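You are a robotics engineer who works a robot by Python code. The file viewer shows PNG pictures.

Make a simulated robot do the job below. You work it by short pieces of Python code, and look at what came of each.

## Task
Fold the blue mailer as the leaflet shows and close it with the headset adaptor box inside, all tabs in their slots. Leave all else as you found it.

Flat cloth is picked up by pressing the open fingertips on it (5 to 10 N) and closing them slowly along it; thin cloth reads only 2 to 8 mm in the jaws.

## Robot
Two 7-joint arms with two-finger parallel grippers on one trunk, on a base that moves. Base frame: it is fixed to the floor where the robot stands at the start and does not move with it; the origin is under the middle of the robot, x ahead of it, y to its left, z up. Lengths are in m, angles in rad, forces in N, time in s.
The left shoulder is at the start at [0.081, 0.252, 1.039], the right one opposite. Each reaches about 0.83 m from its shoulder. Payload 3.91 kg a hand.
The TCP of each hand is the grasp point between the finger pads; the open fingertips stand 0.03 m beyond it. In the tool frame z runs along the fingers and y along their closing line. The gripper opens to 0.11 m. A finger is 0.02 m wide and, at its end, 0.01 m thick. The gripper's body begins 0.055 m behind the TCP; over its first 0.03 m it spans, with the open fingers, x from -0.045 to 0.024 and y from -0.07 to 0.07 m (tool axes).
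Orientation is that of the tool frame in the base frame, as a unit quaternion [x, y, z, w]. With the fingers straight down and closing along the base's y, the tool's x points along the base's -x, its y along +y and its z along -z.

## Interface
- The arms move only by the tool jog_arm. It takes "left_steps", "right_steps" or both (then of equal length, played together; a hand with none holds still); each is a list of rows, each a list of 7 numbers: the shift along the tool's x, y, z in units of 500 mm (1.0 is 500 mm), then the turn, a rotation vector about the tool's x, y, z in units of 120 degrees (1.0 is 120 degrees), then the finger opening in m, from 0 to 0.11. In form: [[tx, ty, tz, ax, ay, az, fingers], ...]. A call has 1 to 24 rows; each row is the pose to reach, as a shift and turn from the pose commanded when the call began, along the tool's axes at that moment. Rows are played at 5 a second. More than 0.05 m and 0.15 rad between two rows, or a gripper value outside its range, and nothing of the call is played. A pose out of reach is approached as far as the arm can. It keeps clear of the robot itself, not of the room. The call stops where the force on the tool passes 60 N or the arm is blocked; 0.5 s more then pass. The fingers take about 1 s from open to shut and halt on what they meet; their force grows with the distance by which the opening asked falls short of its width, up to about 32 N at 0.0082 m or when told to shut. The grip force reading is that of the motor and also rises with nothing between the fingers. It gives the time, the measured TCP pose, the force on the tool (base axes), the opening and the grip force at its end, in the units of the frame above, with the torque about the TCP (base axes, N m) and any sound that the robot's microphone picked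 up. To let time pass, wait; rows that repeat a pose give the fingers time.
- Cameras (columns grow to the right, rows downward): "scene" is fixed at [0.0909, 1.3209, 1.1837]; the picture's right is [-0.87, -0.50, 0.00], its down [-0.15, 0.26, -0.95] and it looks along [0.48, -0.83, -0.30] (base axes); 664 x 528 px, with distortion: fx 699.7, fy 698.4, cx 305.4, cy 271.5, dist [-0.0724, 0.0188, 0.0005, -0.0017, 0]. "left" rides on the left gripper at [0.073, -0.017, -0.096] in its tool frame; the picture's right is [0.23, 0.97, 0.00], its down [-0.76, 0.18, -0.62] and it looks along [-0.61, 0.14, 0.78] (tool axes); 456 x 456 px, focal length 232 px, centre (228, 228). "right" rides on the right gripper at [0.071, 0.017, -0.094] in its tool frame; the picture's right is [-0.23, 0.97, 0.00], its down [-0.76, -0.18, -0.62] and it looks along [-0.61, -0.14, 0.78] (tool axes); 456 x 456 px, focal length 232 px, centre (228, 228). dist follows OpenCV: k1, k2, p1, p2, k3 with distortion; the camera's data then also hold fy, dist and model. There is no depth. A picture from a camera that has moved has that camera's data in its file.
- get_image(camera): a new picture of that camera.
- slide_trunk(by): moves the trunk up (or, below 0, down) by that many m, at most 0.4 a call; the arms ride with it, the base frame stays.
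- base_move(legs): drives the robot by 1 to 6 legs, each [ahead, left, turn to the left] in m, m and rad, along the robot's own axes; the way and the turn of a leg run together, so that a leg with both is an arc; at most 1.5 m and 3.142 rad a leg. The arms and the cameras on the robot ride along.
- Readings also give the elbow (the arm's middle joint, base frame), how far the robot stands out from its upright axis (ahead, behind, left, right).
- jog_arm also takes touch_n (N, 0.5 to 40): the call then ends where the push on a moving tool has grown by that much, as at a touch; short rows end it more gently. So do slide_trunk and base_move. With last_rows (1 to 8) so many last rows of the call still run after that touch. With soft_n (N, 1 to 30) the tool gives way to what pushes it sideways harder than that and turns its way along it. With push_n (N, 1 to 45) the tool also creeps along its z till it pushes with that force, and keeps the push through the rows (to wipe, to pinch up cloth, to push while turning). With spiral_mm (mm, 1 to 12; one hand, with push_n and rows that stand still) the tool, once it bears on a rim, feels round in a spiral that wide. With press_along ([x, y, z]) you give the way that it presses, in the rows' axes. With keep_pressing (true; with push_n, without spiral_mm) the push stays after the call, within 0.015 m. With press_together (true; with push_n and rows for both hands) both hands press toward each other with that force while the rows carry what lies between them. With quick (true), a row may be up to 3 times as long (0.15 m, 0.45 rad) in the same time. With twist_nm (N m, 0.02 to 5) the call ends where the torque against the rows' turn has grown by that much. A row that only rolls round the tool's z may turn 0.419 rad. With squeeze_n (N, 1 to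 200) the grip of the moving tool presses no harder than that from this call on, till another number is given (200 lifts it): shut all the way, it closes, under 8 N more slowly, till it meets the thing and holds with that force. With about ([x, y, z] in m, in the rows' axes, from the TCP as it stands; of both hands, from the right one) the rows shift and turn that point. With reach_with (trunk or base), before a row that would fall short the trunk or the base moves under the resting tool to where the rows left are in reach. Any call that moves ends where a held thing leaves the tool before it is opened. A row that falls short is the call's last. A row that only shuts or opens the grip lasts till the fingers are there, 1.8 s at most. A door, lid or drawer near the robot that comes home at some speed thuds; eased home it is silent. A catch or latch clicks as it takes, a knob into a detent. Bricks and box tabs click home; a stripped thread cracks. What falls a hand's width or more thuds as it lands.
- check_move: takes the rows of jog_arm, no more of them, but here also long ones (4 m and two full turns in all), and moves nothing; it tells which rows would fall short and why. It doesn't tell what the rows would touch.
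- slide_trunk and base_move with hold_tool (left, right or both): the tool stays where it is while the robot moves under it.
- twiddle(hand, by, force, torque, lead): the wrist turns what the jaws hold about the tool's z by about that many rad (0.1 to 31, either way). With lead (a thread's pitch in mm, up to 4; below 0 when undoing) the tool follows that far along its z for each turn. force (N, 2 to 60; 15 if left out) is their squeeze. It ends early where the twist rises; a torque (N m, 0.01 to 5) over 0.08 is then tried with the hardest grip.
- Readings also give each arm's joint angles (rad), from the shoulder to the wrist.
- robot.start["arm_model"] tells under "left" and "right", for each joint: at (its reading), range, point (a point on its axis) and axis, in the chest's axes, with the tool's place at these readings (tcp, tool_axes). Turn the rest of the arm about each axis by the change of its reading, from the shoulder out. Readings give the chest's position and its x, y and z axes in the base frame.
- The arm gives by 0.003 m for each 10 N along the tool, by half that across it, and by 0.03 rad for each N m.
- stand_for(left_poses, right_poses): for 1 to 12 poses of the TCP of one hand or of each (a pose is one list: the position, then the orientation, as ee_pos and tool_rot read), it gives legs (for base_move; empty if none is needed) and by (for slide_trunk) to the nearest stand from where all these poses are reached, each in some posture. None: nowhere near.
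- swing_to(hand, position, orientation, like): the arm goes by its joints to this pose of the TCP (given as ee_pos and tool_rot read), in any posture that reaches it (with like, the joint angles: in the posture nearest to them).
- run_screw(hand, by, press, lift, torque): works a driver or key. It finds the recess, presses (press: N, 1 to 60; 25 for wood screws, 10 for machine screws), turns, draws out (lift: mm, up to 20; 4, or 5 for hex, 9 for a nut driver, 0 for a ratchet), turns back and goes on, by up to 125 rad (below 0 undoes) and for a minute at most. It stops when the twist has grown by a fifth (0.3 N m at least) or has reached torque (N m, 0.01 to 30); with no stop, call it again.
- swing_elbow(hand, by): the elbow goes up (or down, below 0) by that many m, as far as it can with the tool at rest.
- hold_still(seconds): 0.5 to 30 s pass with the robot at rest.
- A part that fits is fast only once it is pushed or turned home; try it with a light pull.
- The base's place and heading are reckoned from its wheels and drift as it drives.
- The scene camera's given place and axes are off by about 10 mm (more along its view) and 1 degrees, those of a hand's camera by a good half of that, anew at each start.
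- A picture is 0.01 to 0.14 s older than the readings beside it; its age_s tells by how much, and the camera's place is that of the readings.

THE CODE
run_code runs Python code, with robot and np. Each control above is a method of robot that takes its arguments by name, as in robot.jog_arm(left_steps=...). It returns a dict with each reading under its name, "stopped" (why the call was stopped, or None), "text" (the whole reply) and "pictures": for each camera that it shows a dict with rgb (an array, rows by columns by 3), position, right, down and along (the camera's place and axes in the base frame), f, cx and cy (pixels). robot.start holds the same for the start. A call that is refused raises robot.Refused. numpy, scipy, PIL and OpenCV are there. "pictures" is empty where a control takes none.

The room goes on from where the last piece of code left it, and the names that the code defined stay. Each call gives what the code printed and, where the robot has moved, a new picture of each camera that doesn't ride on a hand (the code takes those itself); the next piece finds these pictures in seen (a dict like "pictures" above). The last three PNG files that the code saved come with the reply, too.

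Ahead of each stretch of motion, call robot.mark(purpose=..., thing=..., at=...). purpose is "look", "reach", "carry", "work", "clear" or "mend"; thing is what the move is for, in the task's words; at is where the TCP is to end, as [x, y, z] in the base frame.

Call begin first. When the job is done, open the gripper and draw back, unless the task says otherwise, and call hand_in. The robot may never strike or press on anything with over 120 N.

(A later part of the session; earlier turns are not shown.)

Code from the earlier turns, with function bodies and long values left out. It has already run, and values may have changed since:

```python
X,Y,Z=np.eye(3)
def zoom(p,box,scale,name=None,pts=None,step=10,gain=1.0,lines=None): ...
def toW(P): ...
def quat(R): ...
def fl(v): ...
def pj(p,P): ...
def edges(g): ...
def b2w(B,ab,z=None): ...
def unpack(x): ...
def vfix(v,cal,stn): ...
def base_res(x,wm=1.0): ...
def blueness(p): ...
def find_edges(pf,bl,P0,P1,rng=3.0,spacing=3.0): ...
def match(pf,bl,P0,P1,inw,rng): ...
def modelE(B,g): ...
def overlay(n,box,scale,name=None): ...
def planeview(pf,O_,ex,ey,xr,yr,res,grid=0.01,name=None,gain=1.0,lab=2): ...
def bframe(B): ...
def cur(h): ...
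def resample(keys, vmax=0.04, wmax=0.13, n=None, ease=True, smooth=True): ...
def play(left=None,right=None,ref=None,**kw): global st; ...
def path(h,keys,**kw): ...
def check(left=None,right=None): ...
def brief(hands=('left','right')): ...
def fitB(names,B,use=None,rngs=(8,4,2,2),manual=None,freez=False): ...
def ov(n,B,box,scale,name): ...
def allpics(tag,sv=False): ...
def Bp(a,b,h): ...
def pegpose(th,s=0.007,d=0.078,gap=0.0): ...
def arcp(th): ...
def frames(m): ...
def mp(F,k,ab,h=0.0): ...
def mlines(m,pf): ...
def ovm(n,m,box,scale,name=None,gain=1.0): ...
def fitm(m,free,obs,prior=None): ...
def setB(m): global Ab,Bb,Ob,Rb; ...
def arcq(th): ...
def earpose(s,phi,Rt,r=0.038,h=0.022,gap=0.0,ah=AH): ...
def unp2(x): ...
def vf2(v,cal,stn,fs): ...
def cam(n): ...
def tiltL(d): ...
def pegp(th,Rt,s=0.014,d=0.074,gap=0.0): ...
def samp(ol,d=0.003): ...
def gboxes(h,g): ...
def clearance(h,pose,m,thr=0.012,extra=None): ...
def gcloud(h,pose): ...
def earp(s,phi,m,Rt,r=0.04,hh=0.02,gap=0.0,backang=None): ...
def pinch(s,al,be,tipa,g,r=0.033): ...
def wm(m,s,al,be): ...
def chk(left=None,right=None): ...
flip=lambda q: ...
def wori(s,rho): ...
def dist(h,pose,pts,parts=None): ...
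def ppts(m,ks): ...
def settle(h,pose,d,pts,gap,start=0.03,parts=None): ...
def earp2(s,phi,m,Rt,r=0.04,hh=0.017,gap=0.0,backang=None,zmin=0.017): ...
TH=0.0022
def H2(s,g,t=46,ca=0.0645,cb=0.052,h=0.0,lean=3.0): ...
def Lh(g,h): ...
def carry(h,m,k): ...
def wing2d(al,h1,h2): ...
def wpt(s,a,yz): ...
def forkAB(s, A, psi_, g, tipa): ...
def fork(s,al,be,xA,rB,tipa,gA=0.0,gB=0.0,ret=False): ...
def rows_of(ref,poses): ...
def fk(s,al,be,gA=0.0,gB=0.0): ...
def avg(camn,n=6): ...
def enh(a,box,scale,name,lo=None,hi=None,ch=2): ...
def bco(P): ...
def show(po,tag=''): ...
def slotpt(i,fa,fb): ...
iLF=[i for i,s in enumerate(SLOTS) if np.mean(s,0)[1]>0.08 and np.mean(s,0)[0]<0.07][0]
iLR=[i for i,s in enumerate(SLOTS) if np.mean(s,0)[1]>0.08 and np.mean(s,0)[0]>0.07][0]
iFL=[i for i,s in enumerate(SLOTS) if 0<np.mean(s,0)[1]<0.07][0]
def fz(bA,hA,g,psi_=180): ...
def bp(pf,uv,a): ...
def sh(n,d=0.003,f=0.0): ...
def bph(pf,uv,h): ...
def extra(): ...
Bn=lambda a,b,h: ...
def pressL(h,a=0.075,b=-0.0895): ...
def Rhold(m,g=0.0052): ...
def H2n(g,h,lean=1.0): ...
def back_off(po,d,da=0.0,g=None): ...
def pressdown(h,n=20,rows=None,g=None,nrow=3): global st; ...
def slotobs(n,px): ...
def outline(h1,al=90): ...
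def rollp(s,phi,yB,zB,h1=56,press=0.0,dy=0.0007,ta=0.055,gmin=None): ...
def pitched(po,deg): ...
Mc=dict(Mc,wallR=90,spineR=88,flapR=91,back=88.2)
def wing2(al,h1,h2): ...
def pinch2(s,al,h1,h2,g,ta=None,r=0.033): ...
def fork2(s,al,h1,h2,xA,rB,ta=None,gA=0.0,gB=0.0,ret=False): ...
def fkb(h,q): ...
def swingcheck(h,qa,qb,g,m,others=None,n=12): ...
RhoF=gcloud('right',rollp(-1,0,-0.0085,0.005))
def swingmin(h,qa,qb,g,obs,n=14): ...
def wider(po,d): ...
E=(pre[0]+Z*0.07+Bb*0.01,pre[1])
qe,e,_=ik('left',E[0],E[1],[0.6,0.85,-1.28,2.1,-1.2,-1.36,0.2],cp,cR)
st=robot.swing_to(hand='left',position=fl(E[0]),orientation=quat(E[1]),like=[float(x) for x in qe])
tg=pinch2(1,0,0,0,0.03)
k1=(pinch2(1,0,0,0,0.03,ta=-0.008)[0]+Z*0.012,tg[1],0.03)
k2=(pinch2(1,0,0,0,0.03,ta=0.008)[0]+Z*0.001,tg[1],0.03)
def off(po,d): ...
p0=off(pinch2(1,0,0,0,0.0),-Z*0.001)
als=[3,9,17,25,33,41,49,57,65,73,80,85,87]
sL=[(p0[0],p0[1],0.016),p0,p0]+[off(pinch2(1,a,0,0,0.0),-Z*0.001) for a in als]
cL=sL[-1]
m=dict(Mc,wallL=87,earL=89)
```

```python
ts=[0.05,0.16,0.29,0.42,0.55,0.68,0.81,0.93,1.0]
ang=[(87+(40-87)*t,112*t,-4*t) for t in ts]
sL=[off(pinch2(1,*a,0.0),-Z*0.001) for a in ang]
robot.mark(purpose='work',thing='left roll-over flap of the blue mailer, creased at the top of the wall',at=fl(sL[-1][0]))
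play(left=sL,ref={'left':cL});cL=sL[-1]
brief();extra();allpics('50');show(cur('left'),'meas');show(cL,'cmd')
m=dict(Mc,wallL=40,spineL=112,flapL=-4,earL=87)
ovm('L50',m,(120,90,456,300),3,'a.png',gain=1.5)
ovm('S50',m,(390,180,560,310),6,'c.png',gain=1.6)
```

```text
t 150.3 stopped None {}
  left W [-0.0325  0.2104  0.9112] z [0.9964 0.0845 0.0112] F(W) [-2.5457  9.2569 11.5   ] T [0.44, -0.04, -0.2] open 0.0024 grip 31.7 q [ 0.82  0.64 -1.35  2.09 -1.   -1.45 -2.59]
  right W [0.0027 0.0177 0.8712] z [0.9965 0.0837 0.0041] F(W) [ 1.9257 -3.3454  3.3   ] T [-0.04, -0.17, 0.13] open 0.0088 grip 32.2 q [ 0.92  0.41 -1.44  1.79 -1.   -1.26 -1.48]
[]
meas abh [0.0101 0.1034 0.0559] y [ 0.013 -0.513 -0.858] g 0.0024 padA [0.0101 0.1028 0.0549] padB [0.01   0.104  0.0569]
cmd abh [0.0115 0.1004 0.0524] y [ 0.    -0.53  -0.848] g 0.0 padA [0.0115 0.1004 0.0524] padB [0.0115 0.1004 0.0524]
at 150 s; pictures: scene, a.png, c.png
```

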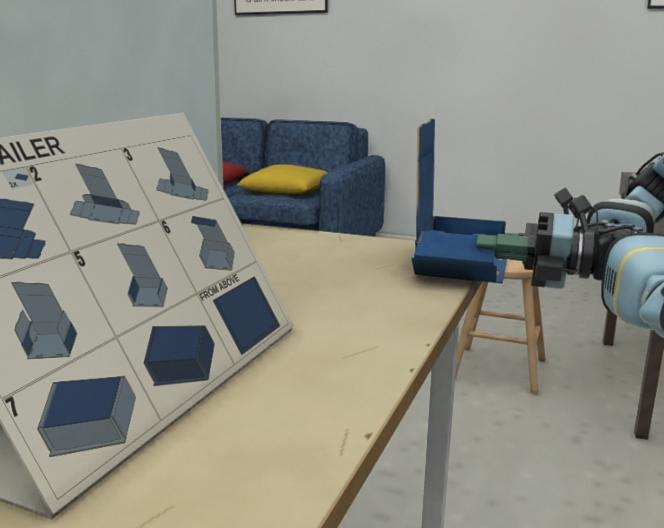

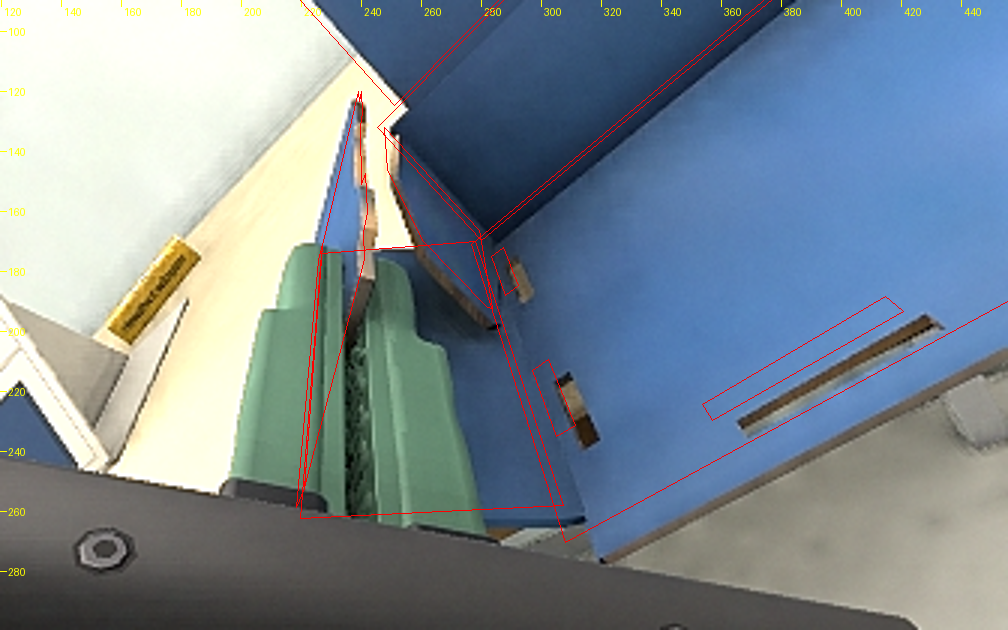

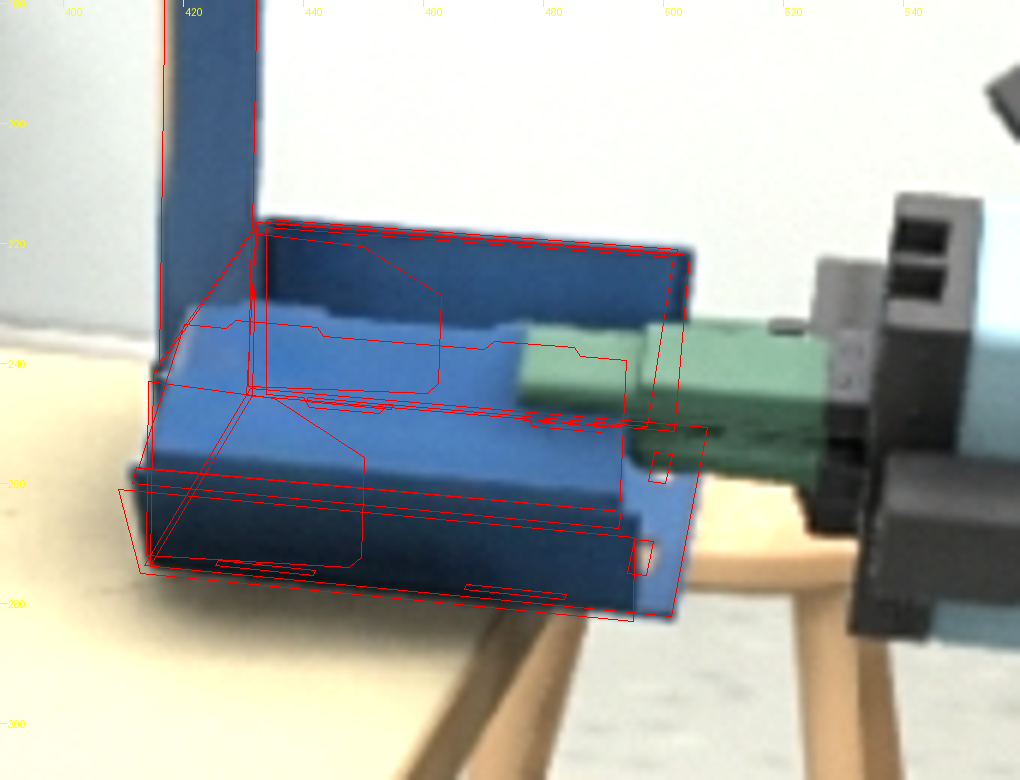

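```python
zoom(L50,(225,110,345,290),6,'a.png',gain=1.8)
zoom(L50,(345,180,456,250),8,'b.png',gain=1.5)
zoom(avg('scene',5),(400,220,510,290),9,'c.png',gain=2)
```

```text
at 150 s; pictures: a.png, b.png, c.png
```

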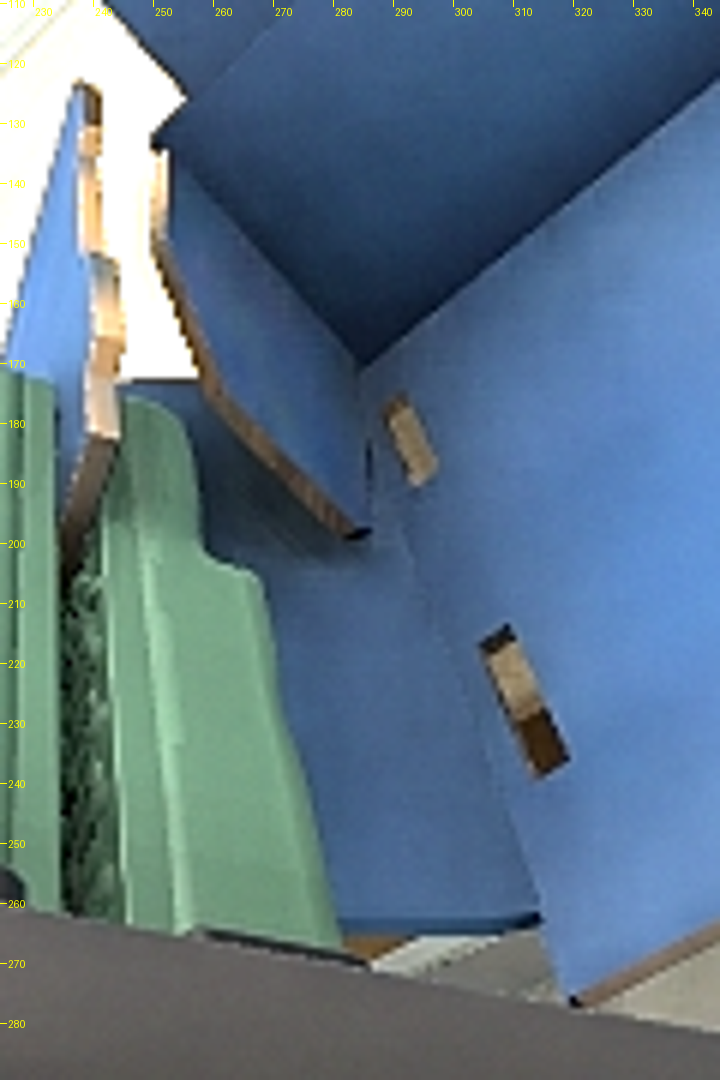

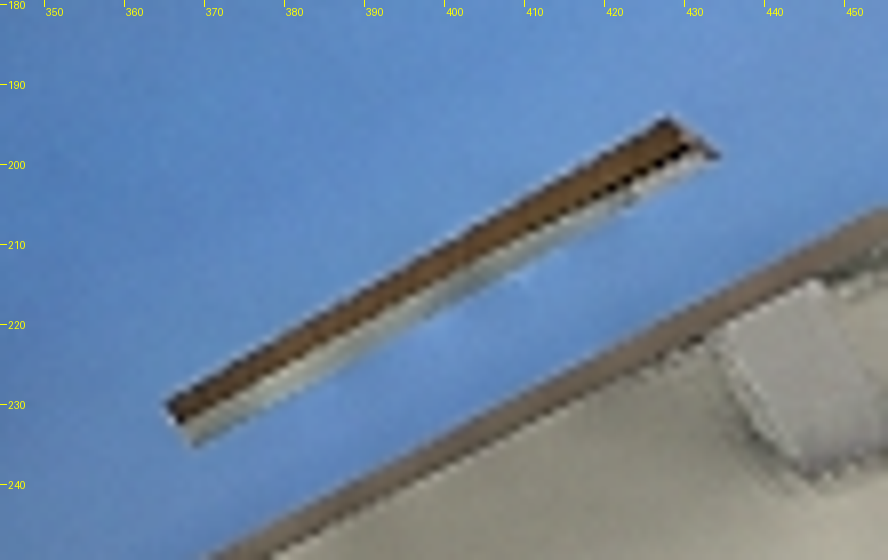

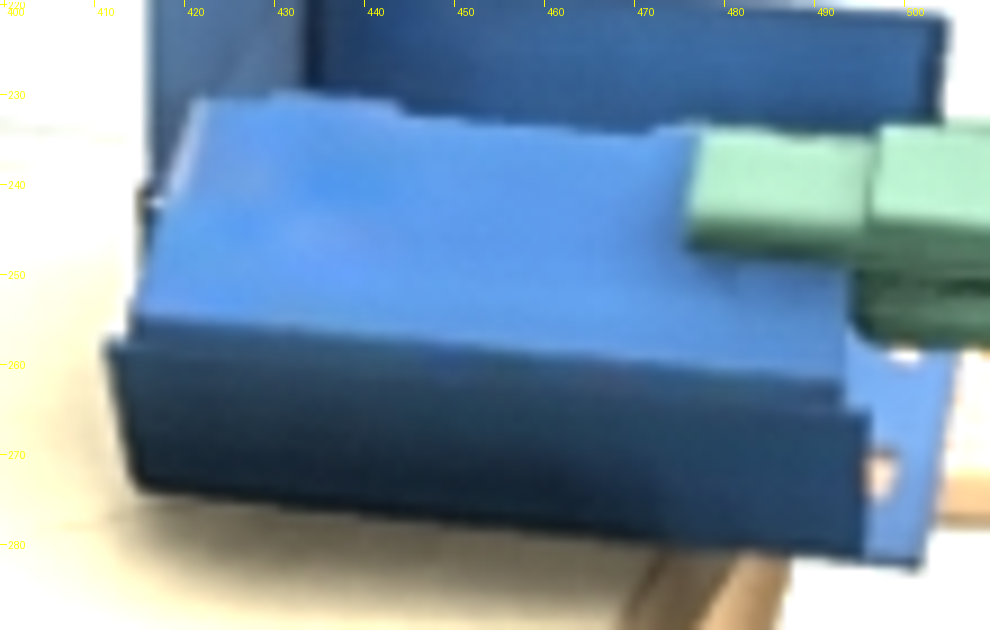

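```python
o50=[('L50','base',slotpt(iLF,0,1),(313.7,239.2)),('L50','base',slotpt(iLF,0,0),(319.7,236)),('L50','base',slotpt(iLF,1,1),(303.8,216.7)),('L50','base',slotpt(iLF,1,0),(309,213)),
('L50','base',slotpt(iLR,0,1),(293.3,190.7)),('L50','base',slotpt(iLR,0,0),(297.5,187.5)),('L50','base',slotpt(iLR,1,1),(287.8,177.5)),('L50','base',slotpt(iLR,1,0),(291.5,174.5)),
('L50','base',slotpt(iFL,0,1),(368.3,235.5)),('L50','base',slotpt(iFL,1,1),(364.5,230)),('L50','base',slotpt(iFL,1,0),(427.8,194)),('L50','base',slotpt(iFL,0,0),(434.7,199)),
('L50','flapL',(0.0168,0.2036),(239,181.3),-TH),('L50','flapL',(0.0168,0.2036),(244.3,182.5),0),('L50','flapL',(0.129,0.2036),(237.5,123),-TH),('L50','flapL',(0.129,0.2036),(241,123.5),0),
('L50','wallL',(0.0092,0.0937),(314,261.7),0)]
m50=fitm(dict(Mc,wallL=42,spineL=40,flapL=66),['u','v','z','yaw','roll','pitch','wallL','spineL','flapL'],o50)
pf=cam('L50');F=frames(m50);print('wall rear edge',pj(pf,np.array([mp(F,'wallL',(0.136,b),0) for b in(0.11,0.13,0.1465)])),'front',pj(pf,np.array([mp(F,'wallL',(0.0092,b),0) for b in(0.11,0.12)])))
oS=[('S50','wallL',(0.0092,0.1465),(496,265),-TH),('S50','wallL',(0.136,0.1465),(411,257.5),-TH),('S50','flapL',(0.0135,0.1525),(493,261.7),-TH),('S50','flapL',(0.132,0.1525),(414,254.7),-TH),('S50','flapL',(0.129,0.2036),(422,230.5),-TH),('S50','base',(0,0.094),(502,282),0),('S50','wallL',(0.136,0.0937),(414.5,274),-TH),('S50','wallL',(0.0092,0.0937),(495.5,281.5),-TH)]
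mS=fitm(dict(Mc,wallL=42,spineL=40,flapL=66),['u','z','wallL','spineL','flapL'],oS)
```

```text
{'u': -0.037, 'v': 0.1035, 'z': 0.8498, 'yaw': 0.0836, 'roll': 0.0218, 'pitch': -0.0013, 'wallL': 37.3, 'spineL': 85.3, 'flapL': 21.6} res [-0.9  0.1 -0.4 -0.5 -0.1 -0.1  0.2 -0.  -0.1  0.   0.3 -0.1  0.1  0.2  0.6 -0.   0.  -0.4 -0.2 -0.6  0.1  0.1  0.   0.3  0.6  0.2 -0.3 -0.3  0.2  0.1 -0.8
  0.   0.6  1.3]
wall rear edge [[265.2326 173.9734]
 [245.868  176.0052]
 [230.1223 177.6573]] front [[286.7148 264.8379]
 [269.9312 265.9634]]
{'u': -0.036, 'z': 0.8566, 'wallL': 45.6, 'spineL': 0.4, 'flapL': 102.2} res [ 0.7  0.1 -0.2 -0.1  0.8 -0.  -0.9 -0.2 -1.3  0.1  0.5 -0.5 -0.7  0.2  0.7  0.6]
at 150 s; pictures: none, as the robot has not moved
```

```python
ang=[(44,3,96),(44,3,89),(44,3,81),(43,3,74),(43,3,66),(43,3,58),(43,3,51)]
s1=[off(pinch2(1,*a,0.0),-Z*0.001) for a in ang]
s1[-2]=(s1[-2][0],s1[-2][1],0.012);s1[-1]=(s1[-1][0],s1[-1][1],0.03)
k1=pinch2(1,43,3,43,0.045,ta=0.024);k1=(pinch2(1,43,3,50,0,ta=0.024)[0],k1[1],0.045)
k2=(pinch2(1,43,3,50,0,ta=0.002)[0],wori(1,76),0.06)
F0=fork2(1,43,3,50,0.032,0.036,ta=0.001,gA=0.004,gB=0.005)
print(fork2(1,43,3,50,0.032,0.036,gA=0.004,gB=0.005,ret=True))
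s2=resample([s1[-1],k1,k2,F0],vmax=0.02,wmax=0.14,ease=False)
mr=dict(Mc,wallL=43,spineL=3,flapL=50,earL=86)
print([clearance('left',p,mr,0.005,{'R':RhoF}) for p in s2]);print(len(s1),len(s2),chk(left=s1+s2))
```

```text
(array([0.0329, 0.0117]), np.float64(71.92703907946586), 0.06983241141135751)
['', '', '', '', '', '', '', '', '', '', '', '', '', '', '']
7 15 every row is in reach
at 150 s; pictures: scene
```

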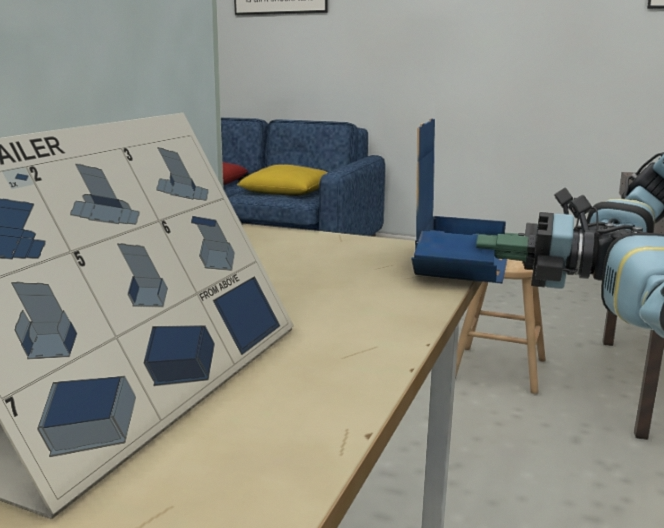

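```python
robot.mark(purpose='reach',thing='left wall and roll-over flap, taken from outside',at=fl(F0[0]))
play(left=s1+s2,ref={'left':cL});cL=s2[-1]
brief();extra();allpics('51');show(cur('left'),'meas');show(cL,'cmd')
ovm('L51',mr,(120,90,340,290),4.5,'a.png',gain=1.5)
ovm('S51',mr,(390,180,560,310),6,'c.png',gain=1.6)
```

```text
t 155.4 stopped None {}
  left W [-0.0717  0.242   0.8986] z [0.9968 0.0792 0.0039] F(W) [ 0.2864 -0.134  -0.7   ] T [0.01, -0.02, 0.04] open 0.0698 grip 0.1 q [ 0.35  0.62 -0.94  2.17 -1.2  -1.15  0.24]
  right W [0.0006 0.0187 0.8709] z [ 0.9966  0.0823 -0.0014] F(W) [-0.1524  0.4205  4.3   ] T [0.01, -0.05, 0.0] open 0.0088 grip 31.9 q [ 0.92  0.4  -1.44  1.79 -1.   -1.26 -1.48]
[]
meas abh [-0.0266  0.138   0.0433] y [-0.004  0.306  0.952] g 0.0698 padA [-0.0267  0.1487  0.0765] padB [-0.0264  0.1273  0.0101]
cmd abh [-0.0255  0.1374  0.0438] y [0.    0.31  0.951] g 0.0698 padA [-0.0255  0.1482  0.077 ] padB [-0.0255  0.1266  0.0106]
at 155 s; pictures: scene, a.png, c.png
```

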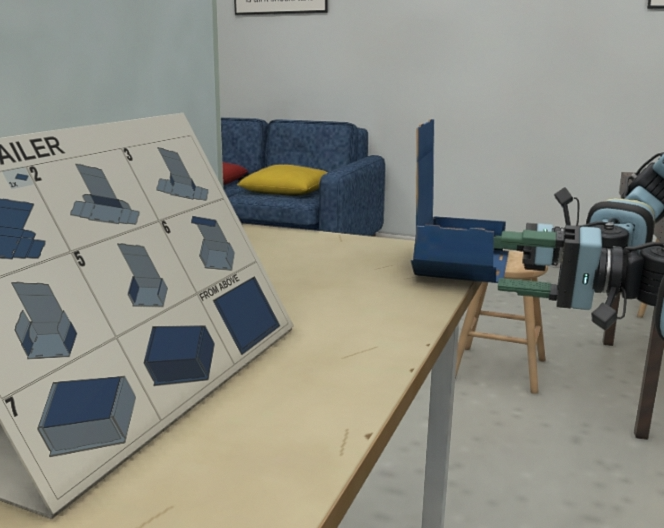

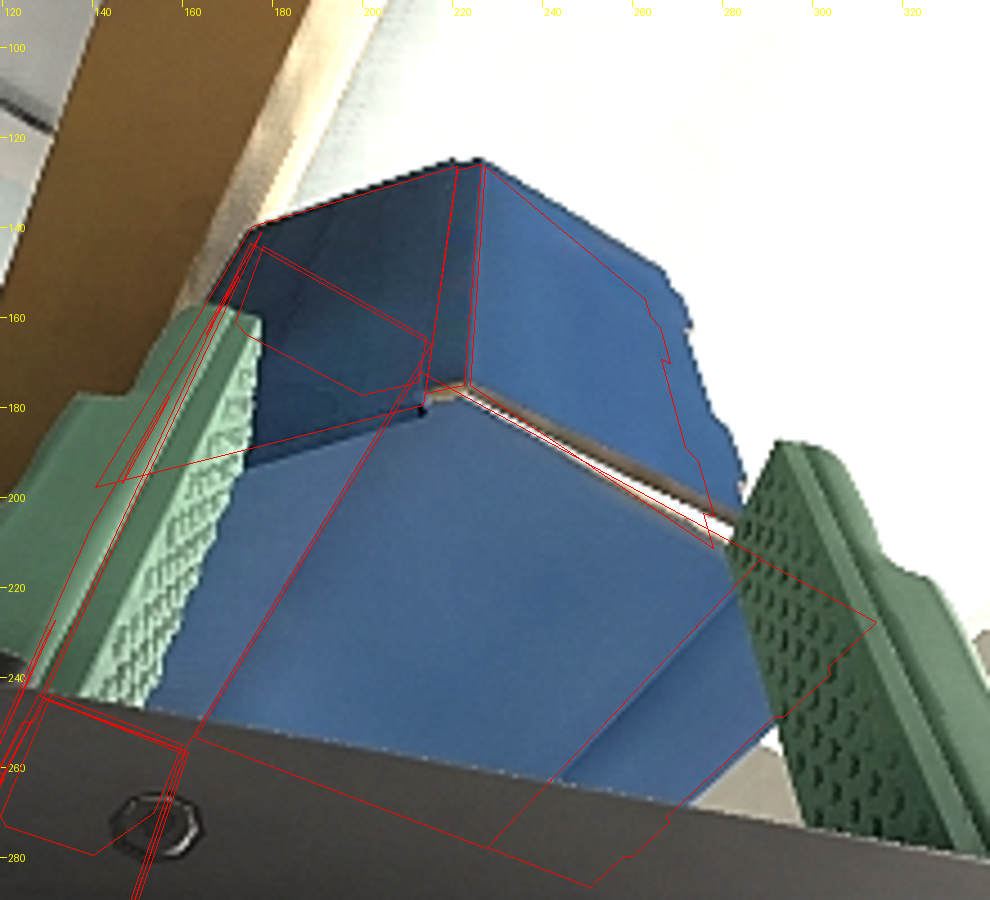

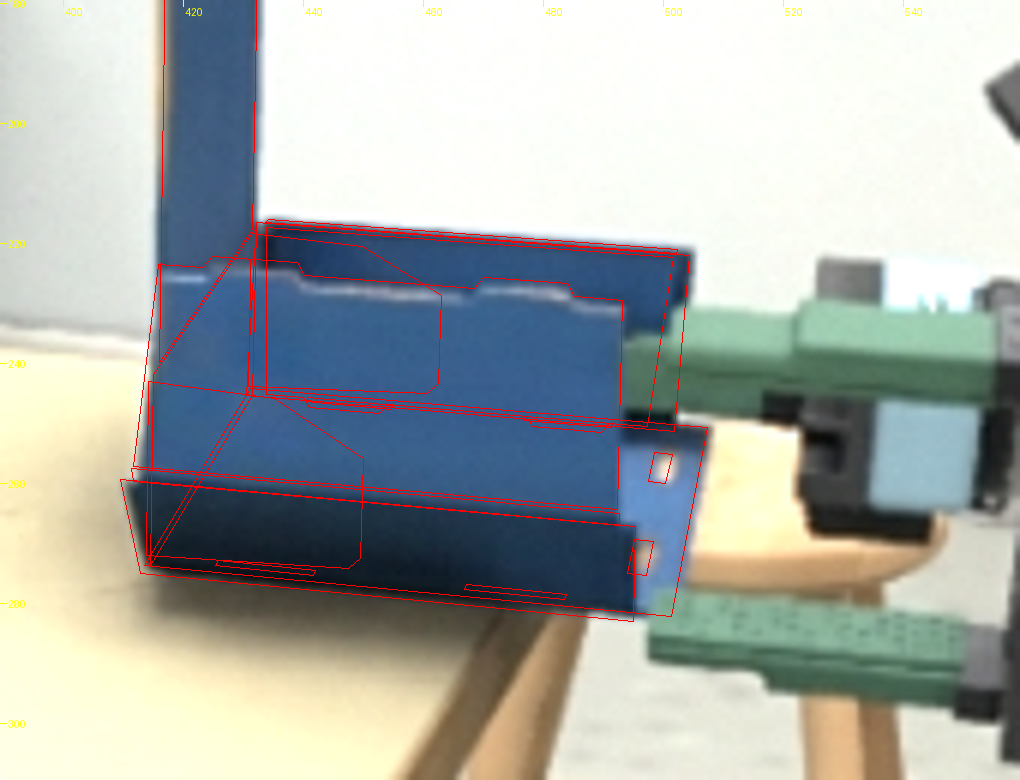

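```python
tipL=0.058
mr=dict(Mc,wallL=42,spineL=3,flapL=41,earL=86)
I0=fork2(1,42,3,41,0.037,0.036,ta=0.010,gA=0.003,gB=0.005);I1=fork2(1,42,3,41,0.037,0.036,gA=0.003,gB=0.005)
keysA=[(42,3,41,0.037,0.036),(52,3,46,0.036,0.036),(64,3,54,0.035,0.036),(76,3,66,0.033,0.035),(83,3,80,0.032,0.035),(85,3,92,0.031,0.035)]
sL=resample([cL,I0,I1]+[fork2(1,*k) for k in keysA],vmax=0.016,wmax=0.13)
print(len(sL),[clearance('left',p,mr,0.003,{'R':RhoF}) for p in sL[:7]],chk(left=sL))
robot.mark(purpose='work',thing='left wall and roll-over flap of the blue mailer, folded in',at=fl(sL[-1][0]))
play(left=sL,ref={'left':cL});cL=sL[-1]
brief();extra();allpics('52');show(cur('left'),'meas');show(cL,'cmd')
m=dict(Mc,wallL=85,spineL=3,flapL=92,earL=88)
ovm('L52',m,(160,100,340,290),5,'a.png',gain=1.5)
ovm('R52',m,(0,110,120,300),5.5,'b.png',gain=1.8)
```

```text
15 ['', '', 'fing-/wallL:2.9', 'fing-/wallL:2.3 tip-/table:3.0', 'fing+/flapL:-4.0 tip+/flapL:-3.0 fing-/wallL:-2.0 tip-/wallL:-0.8', 'fing+/flapL:-7.8 tip+/flapL:-5.5 fing-/wallL:-3.8 tip-/wallL:-2.7', 'fing-/wallL:-5.7 tip-/wallL:-4.7 fing+/flapL:0.1 tip+/flapL:1.1'] every row is in reach
t 158.7 stopped None {}
  left W [-0.0104  0.1928  0.902 ] z [0.9965 0.0836 0.0009] F(W) [0.432  0.2517 1.5   ] T [-0.07, -0.01, 0.0] open 0.056 grip 0.6 q [ 0.68  0.52 -1.14  2.   -1.05 -1.28 -0.9 ]
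  right W [0.0007 0.0184 0.8709] z [0.9965 0.0837 0.0013] F(W) [ 0.5034 -0.8641  3.6   ] T [-0.03, -0.07, 0.08] open 0.0088 grip 32.3 q [ 0.92  0.4  -1.44  1.79 -1.   -1.26 -1.48]
[]
meas abh [0.0307 0.0842 0.0467] y [ 0.004 -0.734  0.679] g 0.056 padA [0.0309 0.0636 0.0657] padB [0.0306 0.1047 0.0277]
cmd abh [0.0315 0.0836 0.0478] y [-0.    -0.732  0.681] g 0.0547 padA [0.0315 0.0635 0.0664] padB [0.0315 0.1036 0.0292]
at 159 s; pictures: scene, a.png, b.png
```

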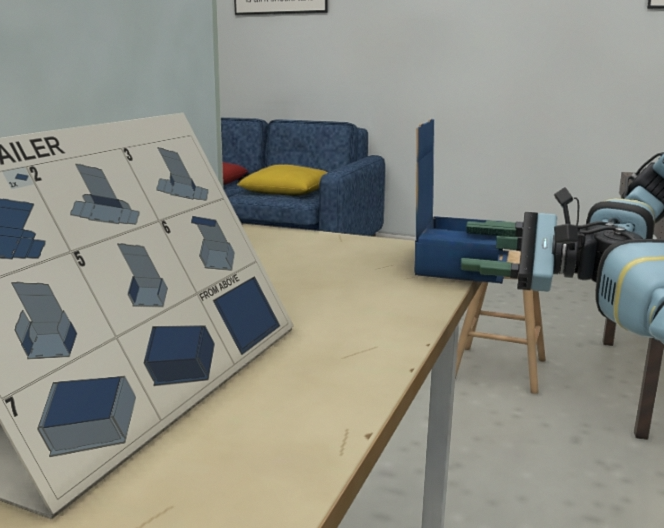

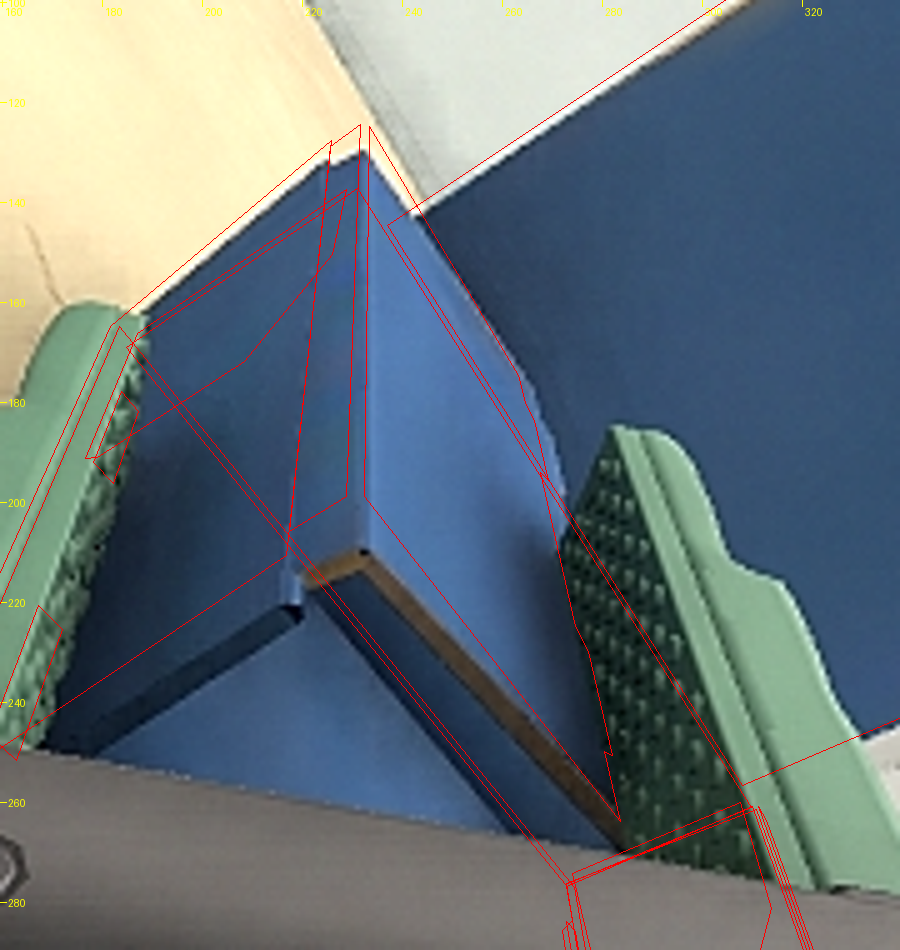

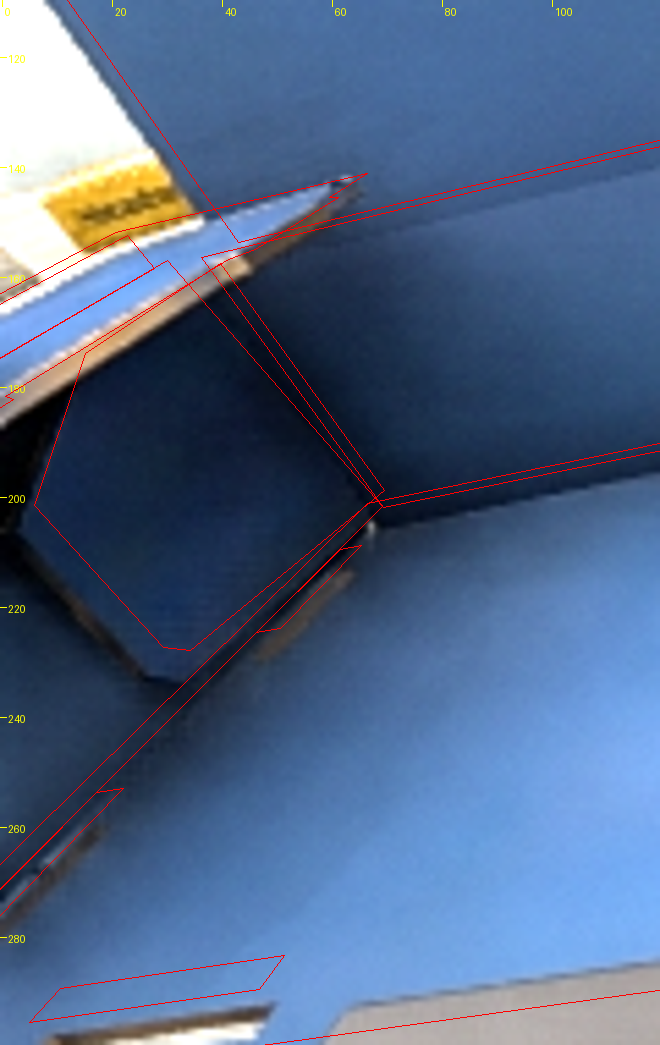

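```python
keysB=[(85,3,100,0.031,0.035),(85,3,108,0.031,0.035),(85.5,3,116,0.0305,0.0345),(86,4,124,0.03,0.034),(86.5,7,130,0.03,0.034),(87.5,13,133,0.03,0.035),(88.5,22,133,0.03,0.036)]
sL=[fork2(1,*k) for k in keysB]
plan=[(3,-0.0205,0.0215),(10,-0.018,0.021),(17,-0.0155,0.0205),(24,-0.0138,0.02),(31,-0.013,0.02)]
sL+=[rollp(1,*x,h1=45,dy=0.0005,ta=tipL) for x in plan]
for p_ in sL[4:]: show(p_)
print(chk(left=sL))
```

```text
abh [0.0315 0.0835 0.0338] y [-0.    -0.95   0.312] g 0.033 padA [0.0315 0.0678 0.0389] padB [0.0315 0.0992 0.0286]
 abh [0.0315 0.0834 0.031 ] y [ 0.    -0.987  0.16 ] g 0.0282 padA [0.0315 0.0694 0.0333] padB [0.0315 0.0973 0.0288]
 abh [0.0315 0.0838 0.0285] y [ 0.    -1.    -0.028] g 0.0246 padA [0.0315 0.0715 0.0281] padB [0.0315 0.0961 0.0288]
 abh [0.0315 0.0845 0.0307] y [ 0.    -0.999 -0.052] g 0.0226 padA [0.0315 0.0732 0.0301] padB [0.0315 0.0958 0.0313]
 abh [0.0315 0.0857 0.0314] y [ 0.    -0.985 -0.174] g 0.0228 padA [0.0315 0.0745 0.0295] padB [0.0315 0.0969 0.0334]
 abh [0.0315 0.087  0.0321] y [ 0.    -0.956 -0.292] g 0.0232 padA [0.0315 0.0759 0.0287] padB [0.0315 0.0981 0.0355]
 abh [0.0315 0.0878 0.0328] y [-0.    -0.914 -0.407] g 0.0248 padA [0.0315 0.0765 0.0278] padB [0.0315 0.0991 0.0378]
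 abh [0.0315 0.0882 0.0344] y [ 0.    -0.857 -0.515] g 0.0281 padA [0.0315 0.0762 0.0272] padB [0.0315 0.1003 0.0417]
every row is in reach
at 159 s; pictures: scene
```

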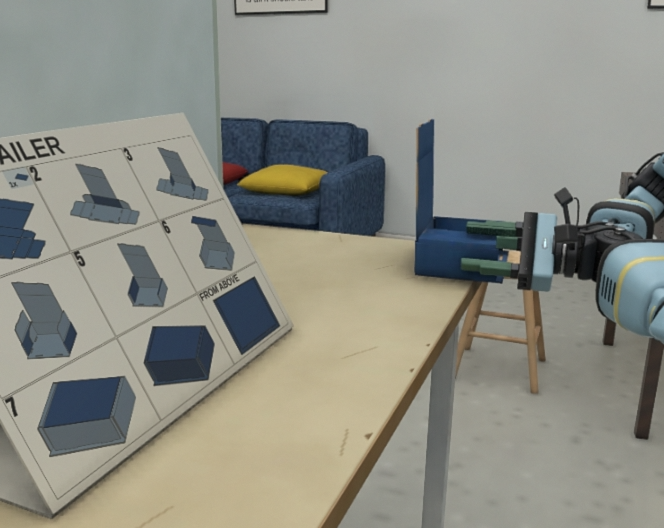

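```python
sL=resample([cL]+sL,vmax=0.008,wmax=0.125)
robot.mark(purpose='work',thing='left roll-over flap of the blue mailer, folded down over the ear',at=fl(sL[-1][0]))
play(left=sL,ref={'left':cL},touch_n=14)
if not st['stopped']: cL=sL[-1]
brief();extra();allpics('53');show(cur('left'),'meas');show(sL[-1],'cmd')
zoom(L53,(160,100,320,290),5.4,'a.png',gain=1.8)
zoom(R53,(0,130,100,300),6,'b.png',gain=2)
zoom(S53,(400,200,540,300),7,'c.png',gain=1.8)
```

```text
t 161.7 stopped None {}
  left W [-0.012   0.195   0.8892] z [ 0.997   0.0771 -0.0021] F(W) [-0.084  -3.3125 -0.1   ] T [-0.24, -0.01, 0.04] open 0.0304 grip 9.3 q [ 0.85  0.58 -1.36  1.97 -0.99 -1.41 -2.06]
  right W [0.0012 0.0217 0.8715] z [0.9965 0.0835 0.0007] F(W) [-0.2256  3.2479  2.5   ] T [0.14, -0.03, -0.03] open 0.0088 grip 31.6 q [ 0.92  0.4  -1.44  1.79 -1.   -1.27 -1.48]
[]
meas abh [0.0293 0.0865 0.0339] y [-0.001 -0.856 -0.516] g 0.0304 padA [0.0292 0.0735 0.0261] padB [0.0293 0.0995 0.0417]
cmd abh [0.0315 0.0882 0.0344] y [ 0.    -0.857 -0.515] g 0.0281 padA [0.0315 0.0762 0.0272] padB [0.0315 0.1003 0.0417]
at 162 s; pictures: scene, a.png, b.png, c.png
```

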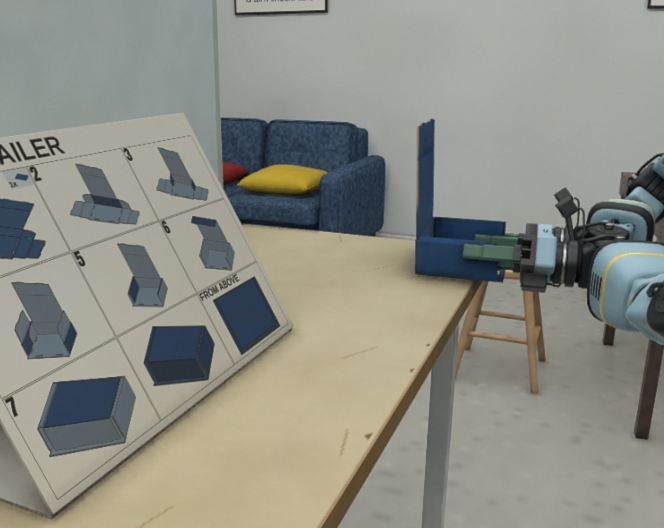

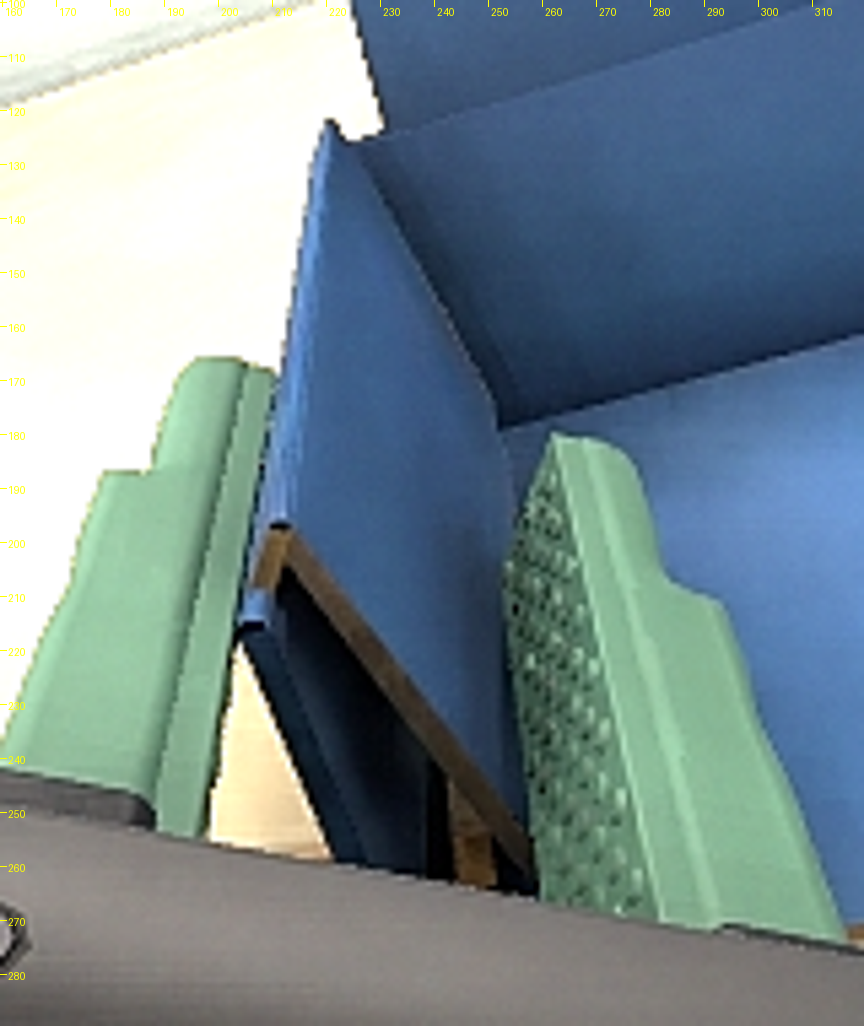

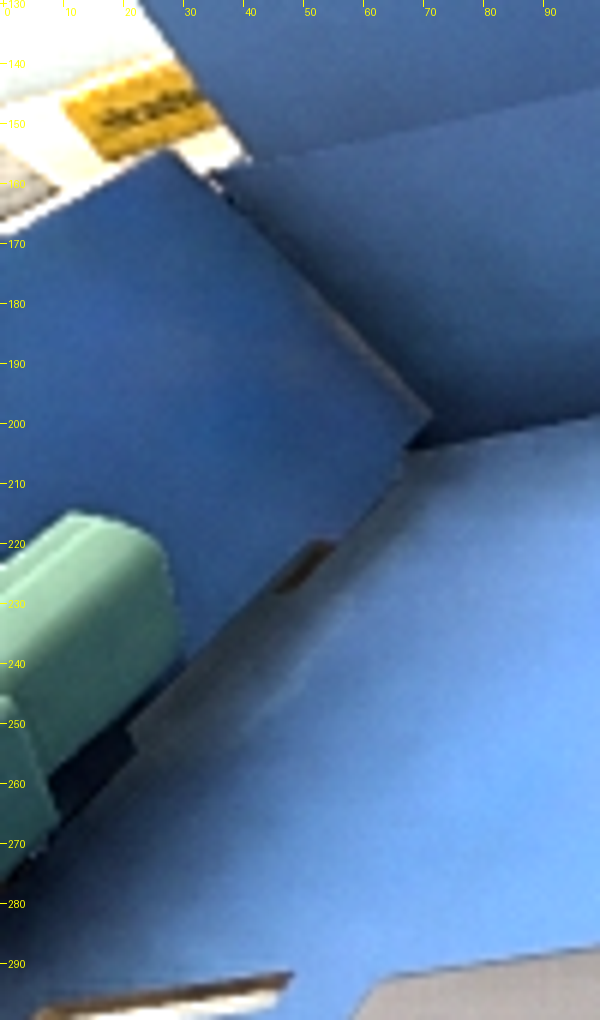

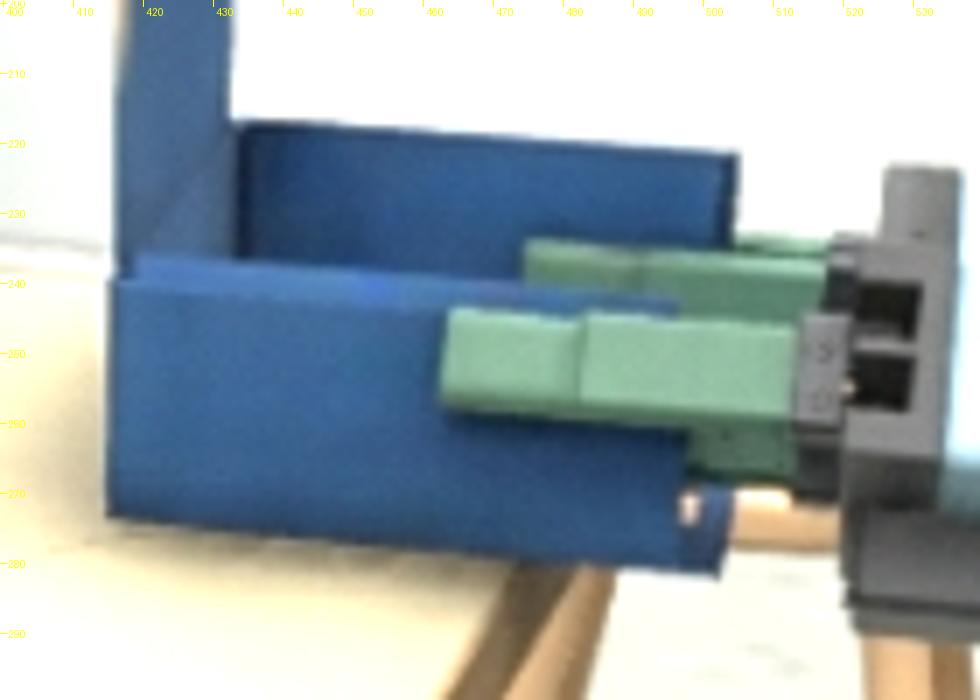

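```python
RhoF=gcloud('right',cur('right'))
plan=[(38,-0.0135,0.02,42,0.0,0.5),(45,-0.0135,0.0205,44,0.0,1),(52,-0.013,0.021,46,0.0005,1.5),(59,-0.0128,0.022,50,0.001,2),(66,-0.0122,0.0225,54,0.002,2.5),(73,-0.012,0.0225,56,0.004,3)]
sL=[pitched(rollp(1,*x[:5],dy=d,ta=tipL),x[5]) for x,d in zip(plan,[-0.0005,-0.001,-0.0015,-0.0015,-0.0015,-0.0015])]
fin=pitched(rollp(1,83,-0.007,0.0225,56,0.006,dy=-0.0015,ta=tipL),3)
print([round(dist('left',p,RhoF),4) for p in sL+[fin]],chk(left=sL+[fin]))
robot.mark(purpose='work',thing='left roll-over spine of the blue mailer',at=fl(sL[-1][0]))
play(left=sL,ref={'left':cL});cL=sL[-1]
brief();extra();allpics('54');show(cur('left'),'meas');show(sL[-1],'cmd')
zoom(L54,(160,100,340,300),5,'a.png',gain=1.8)
zoom(R54,(0,130,100,300),6,'b.png',gain=2)
zoom(S54,(400,200,540,300),7,'c.png',gain=1.8)
```

```text
[np.float64(0.0574), np.float64(0.0559), np.float64(0.0544), np.float64(0.0536), np.float64(0.0444), np.float64(0.0319), np.float64(0.0163)] every row is in reach
t 163.8 stopped None {}
  left W [-0.0099  0.1847  0.8957] z [ 0.9955  0.084  -0.0438] F(W) [-1.9422  2.3405  6.2   ] T [-0.03, -0.14, 0.07] open 0.0366 grip 4.1 q [ 0.98  0.56 -1.48  1.99 -0.87 -1.52 -2.79]
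  right W [0.0007 0.0177 0.8706] z [0.9965 0.0835 0.0001] F(W) [-0.3559 -0.4619  3.7   ] T [-0.02, -0.08, -0.03] open 0.0088 grip 32.1 q [ 0.92  0.4  -1.44  1.79 -1.   -1.27 -1.48]
[]
meas abh [0.0306 0.0761 0.0404] y [-0.04  -0.288 -0.957] g 0.0366 padA [0.0299 0.0708 0.0229] padB [0.0313 0.0813 0.0579]
cmd abh [0.0315 0.0761 0.0386] y [-0.05  -0.292 -0.955] g 0.0355 padA [0.0306 0.0709 0.0216] padB [0.0324 0.0813 0.0555]
at 164 s; pictures: scene, a.png, b.png, c.png
```

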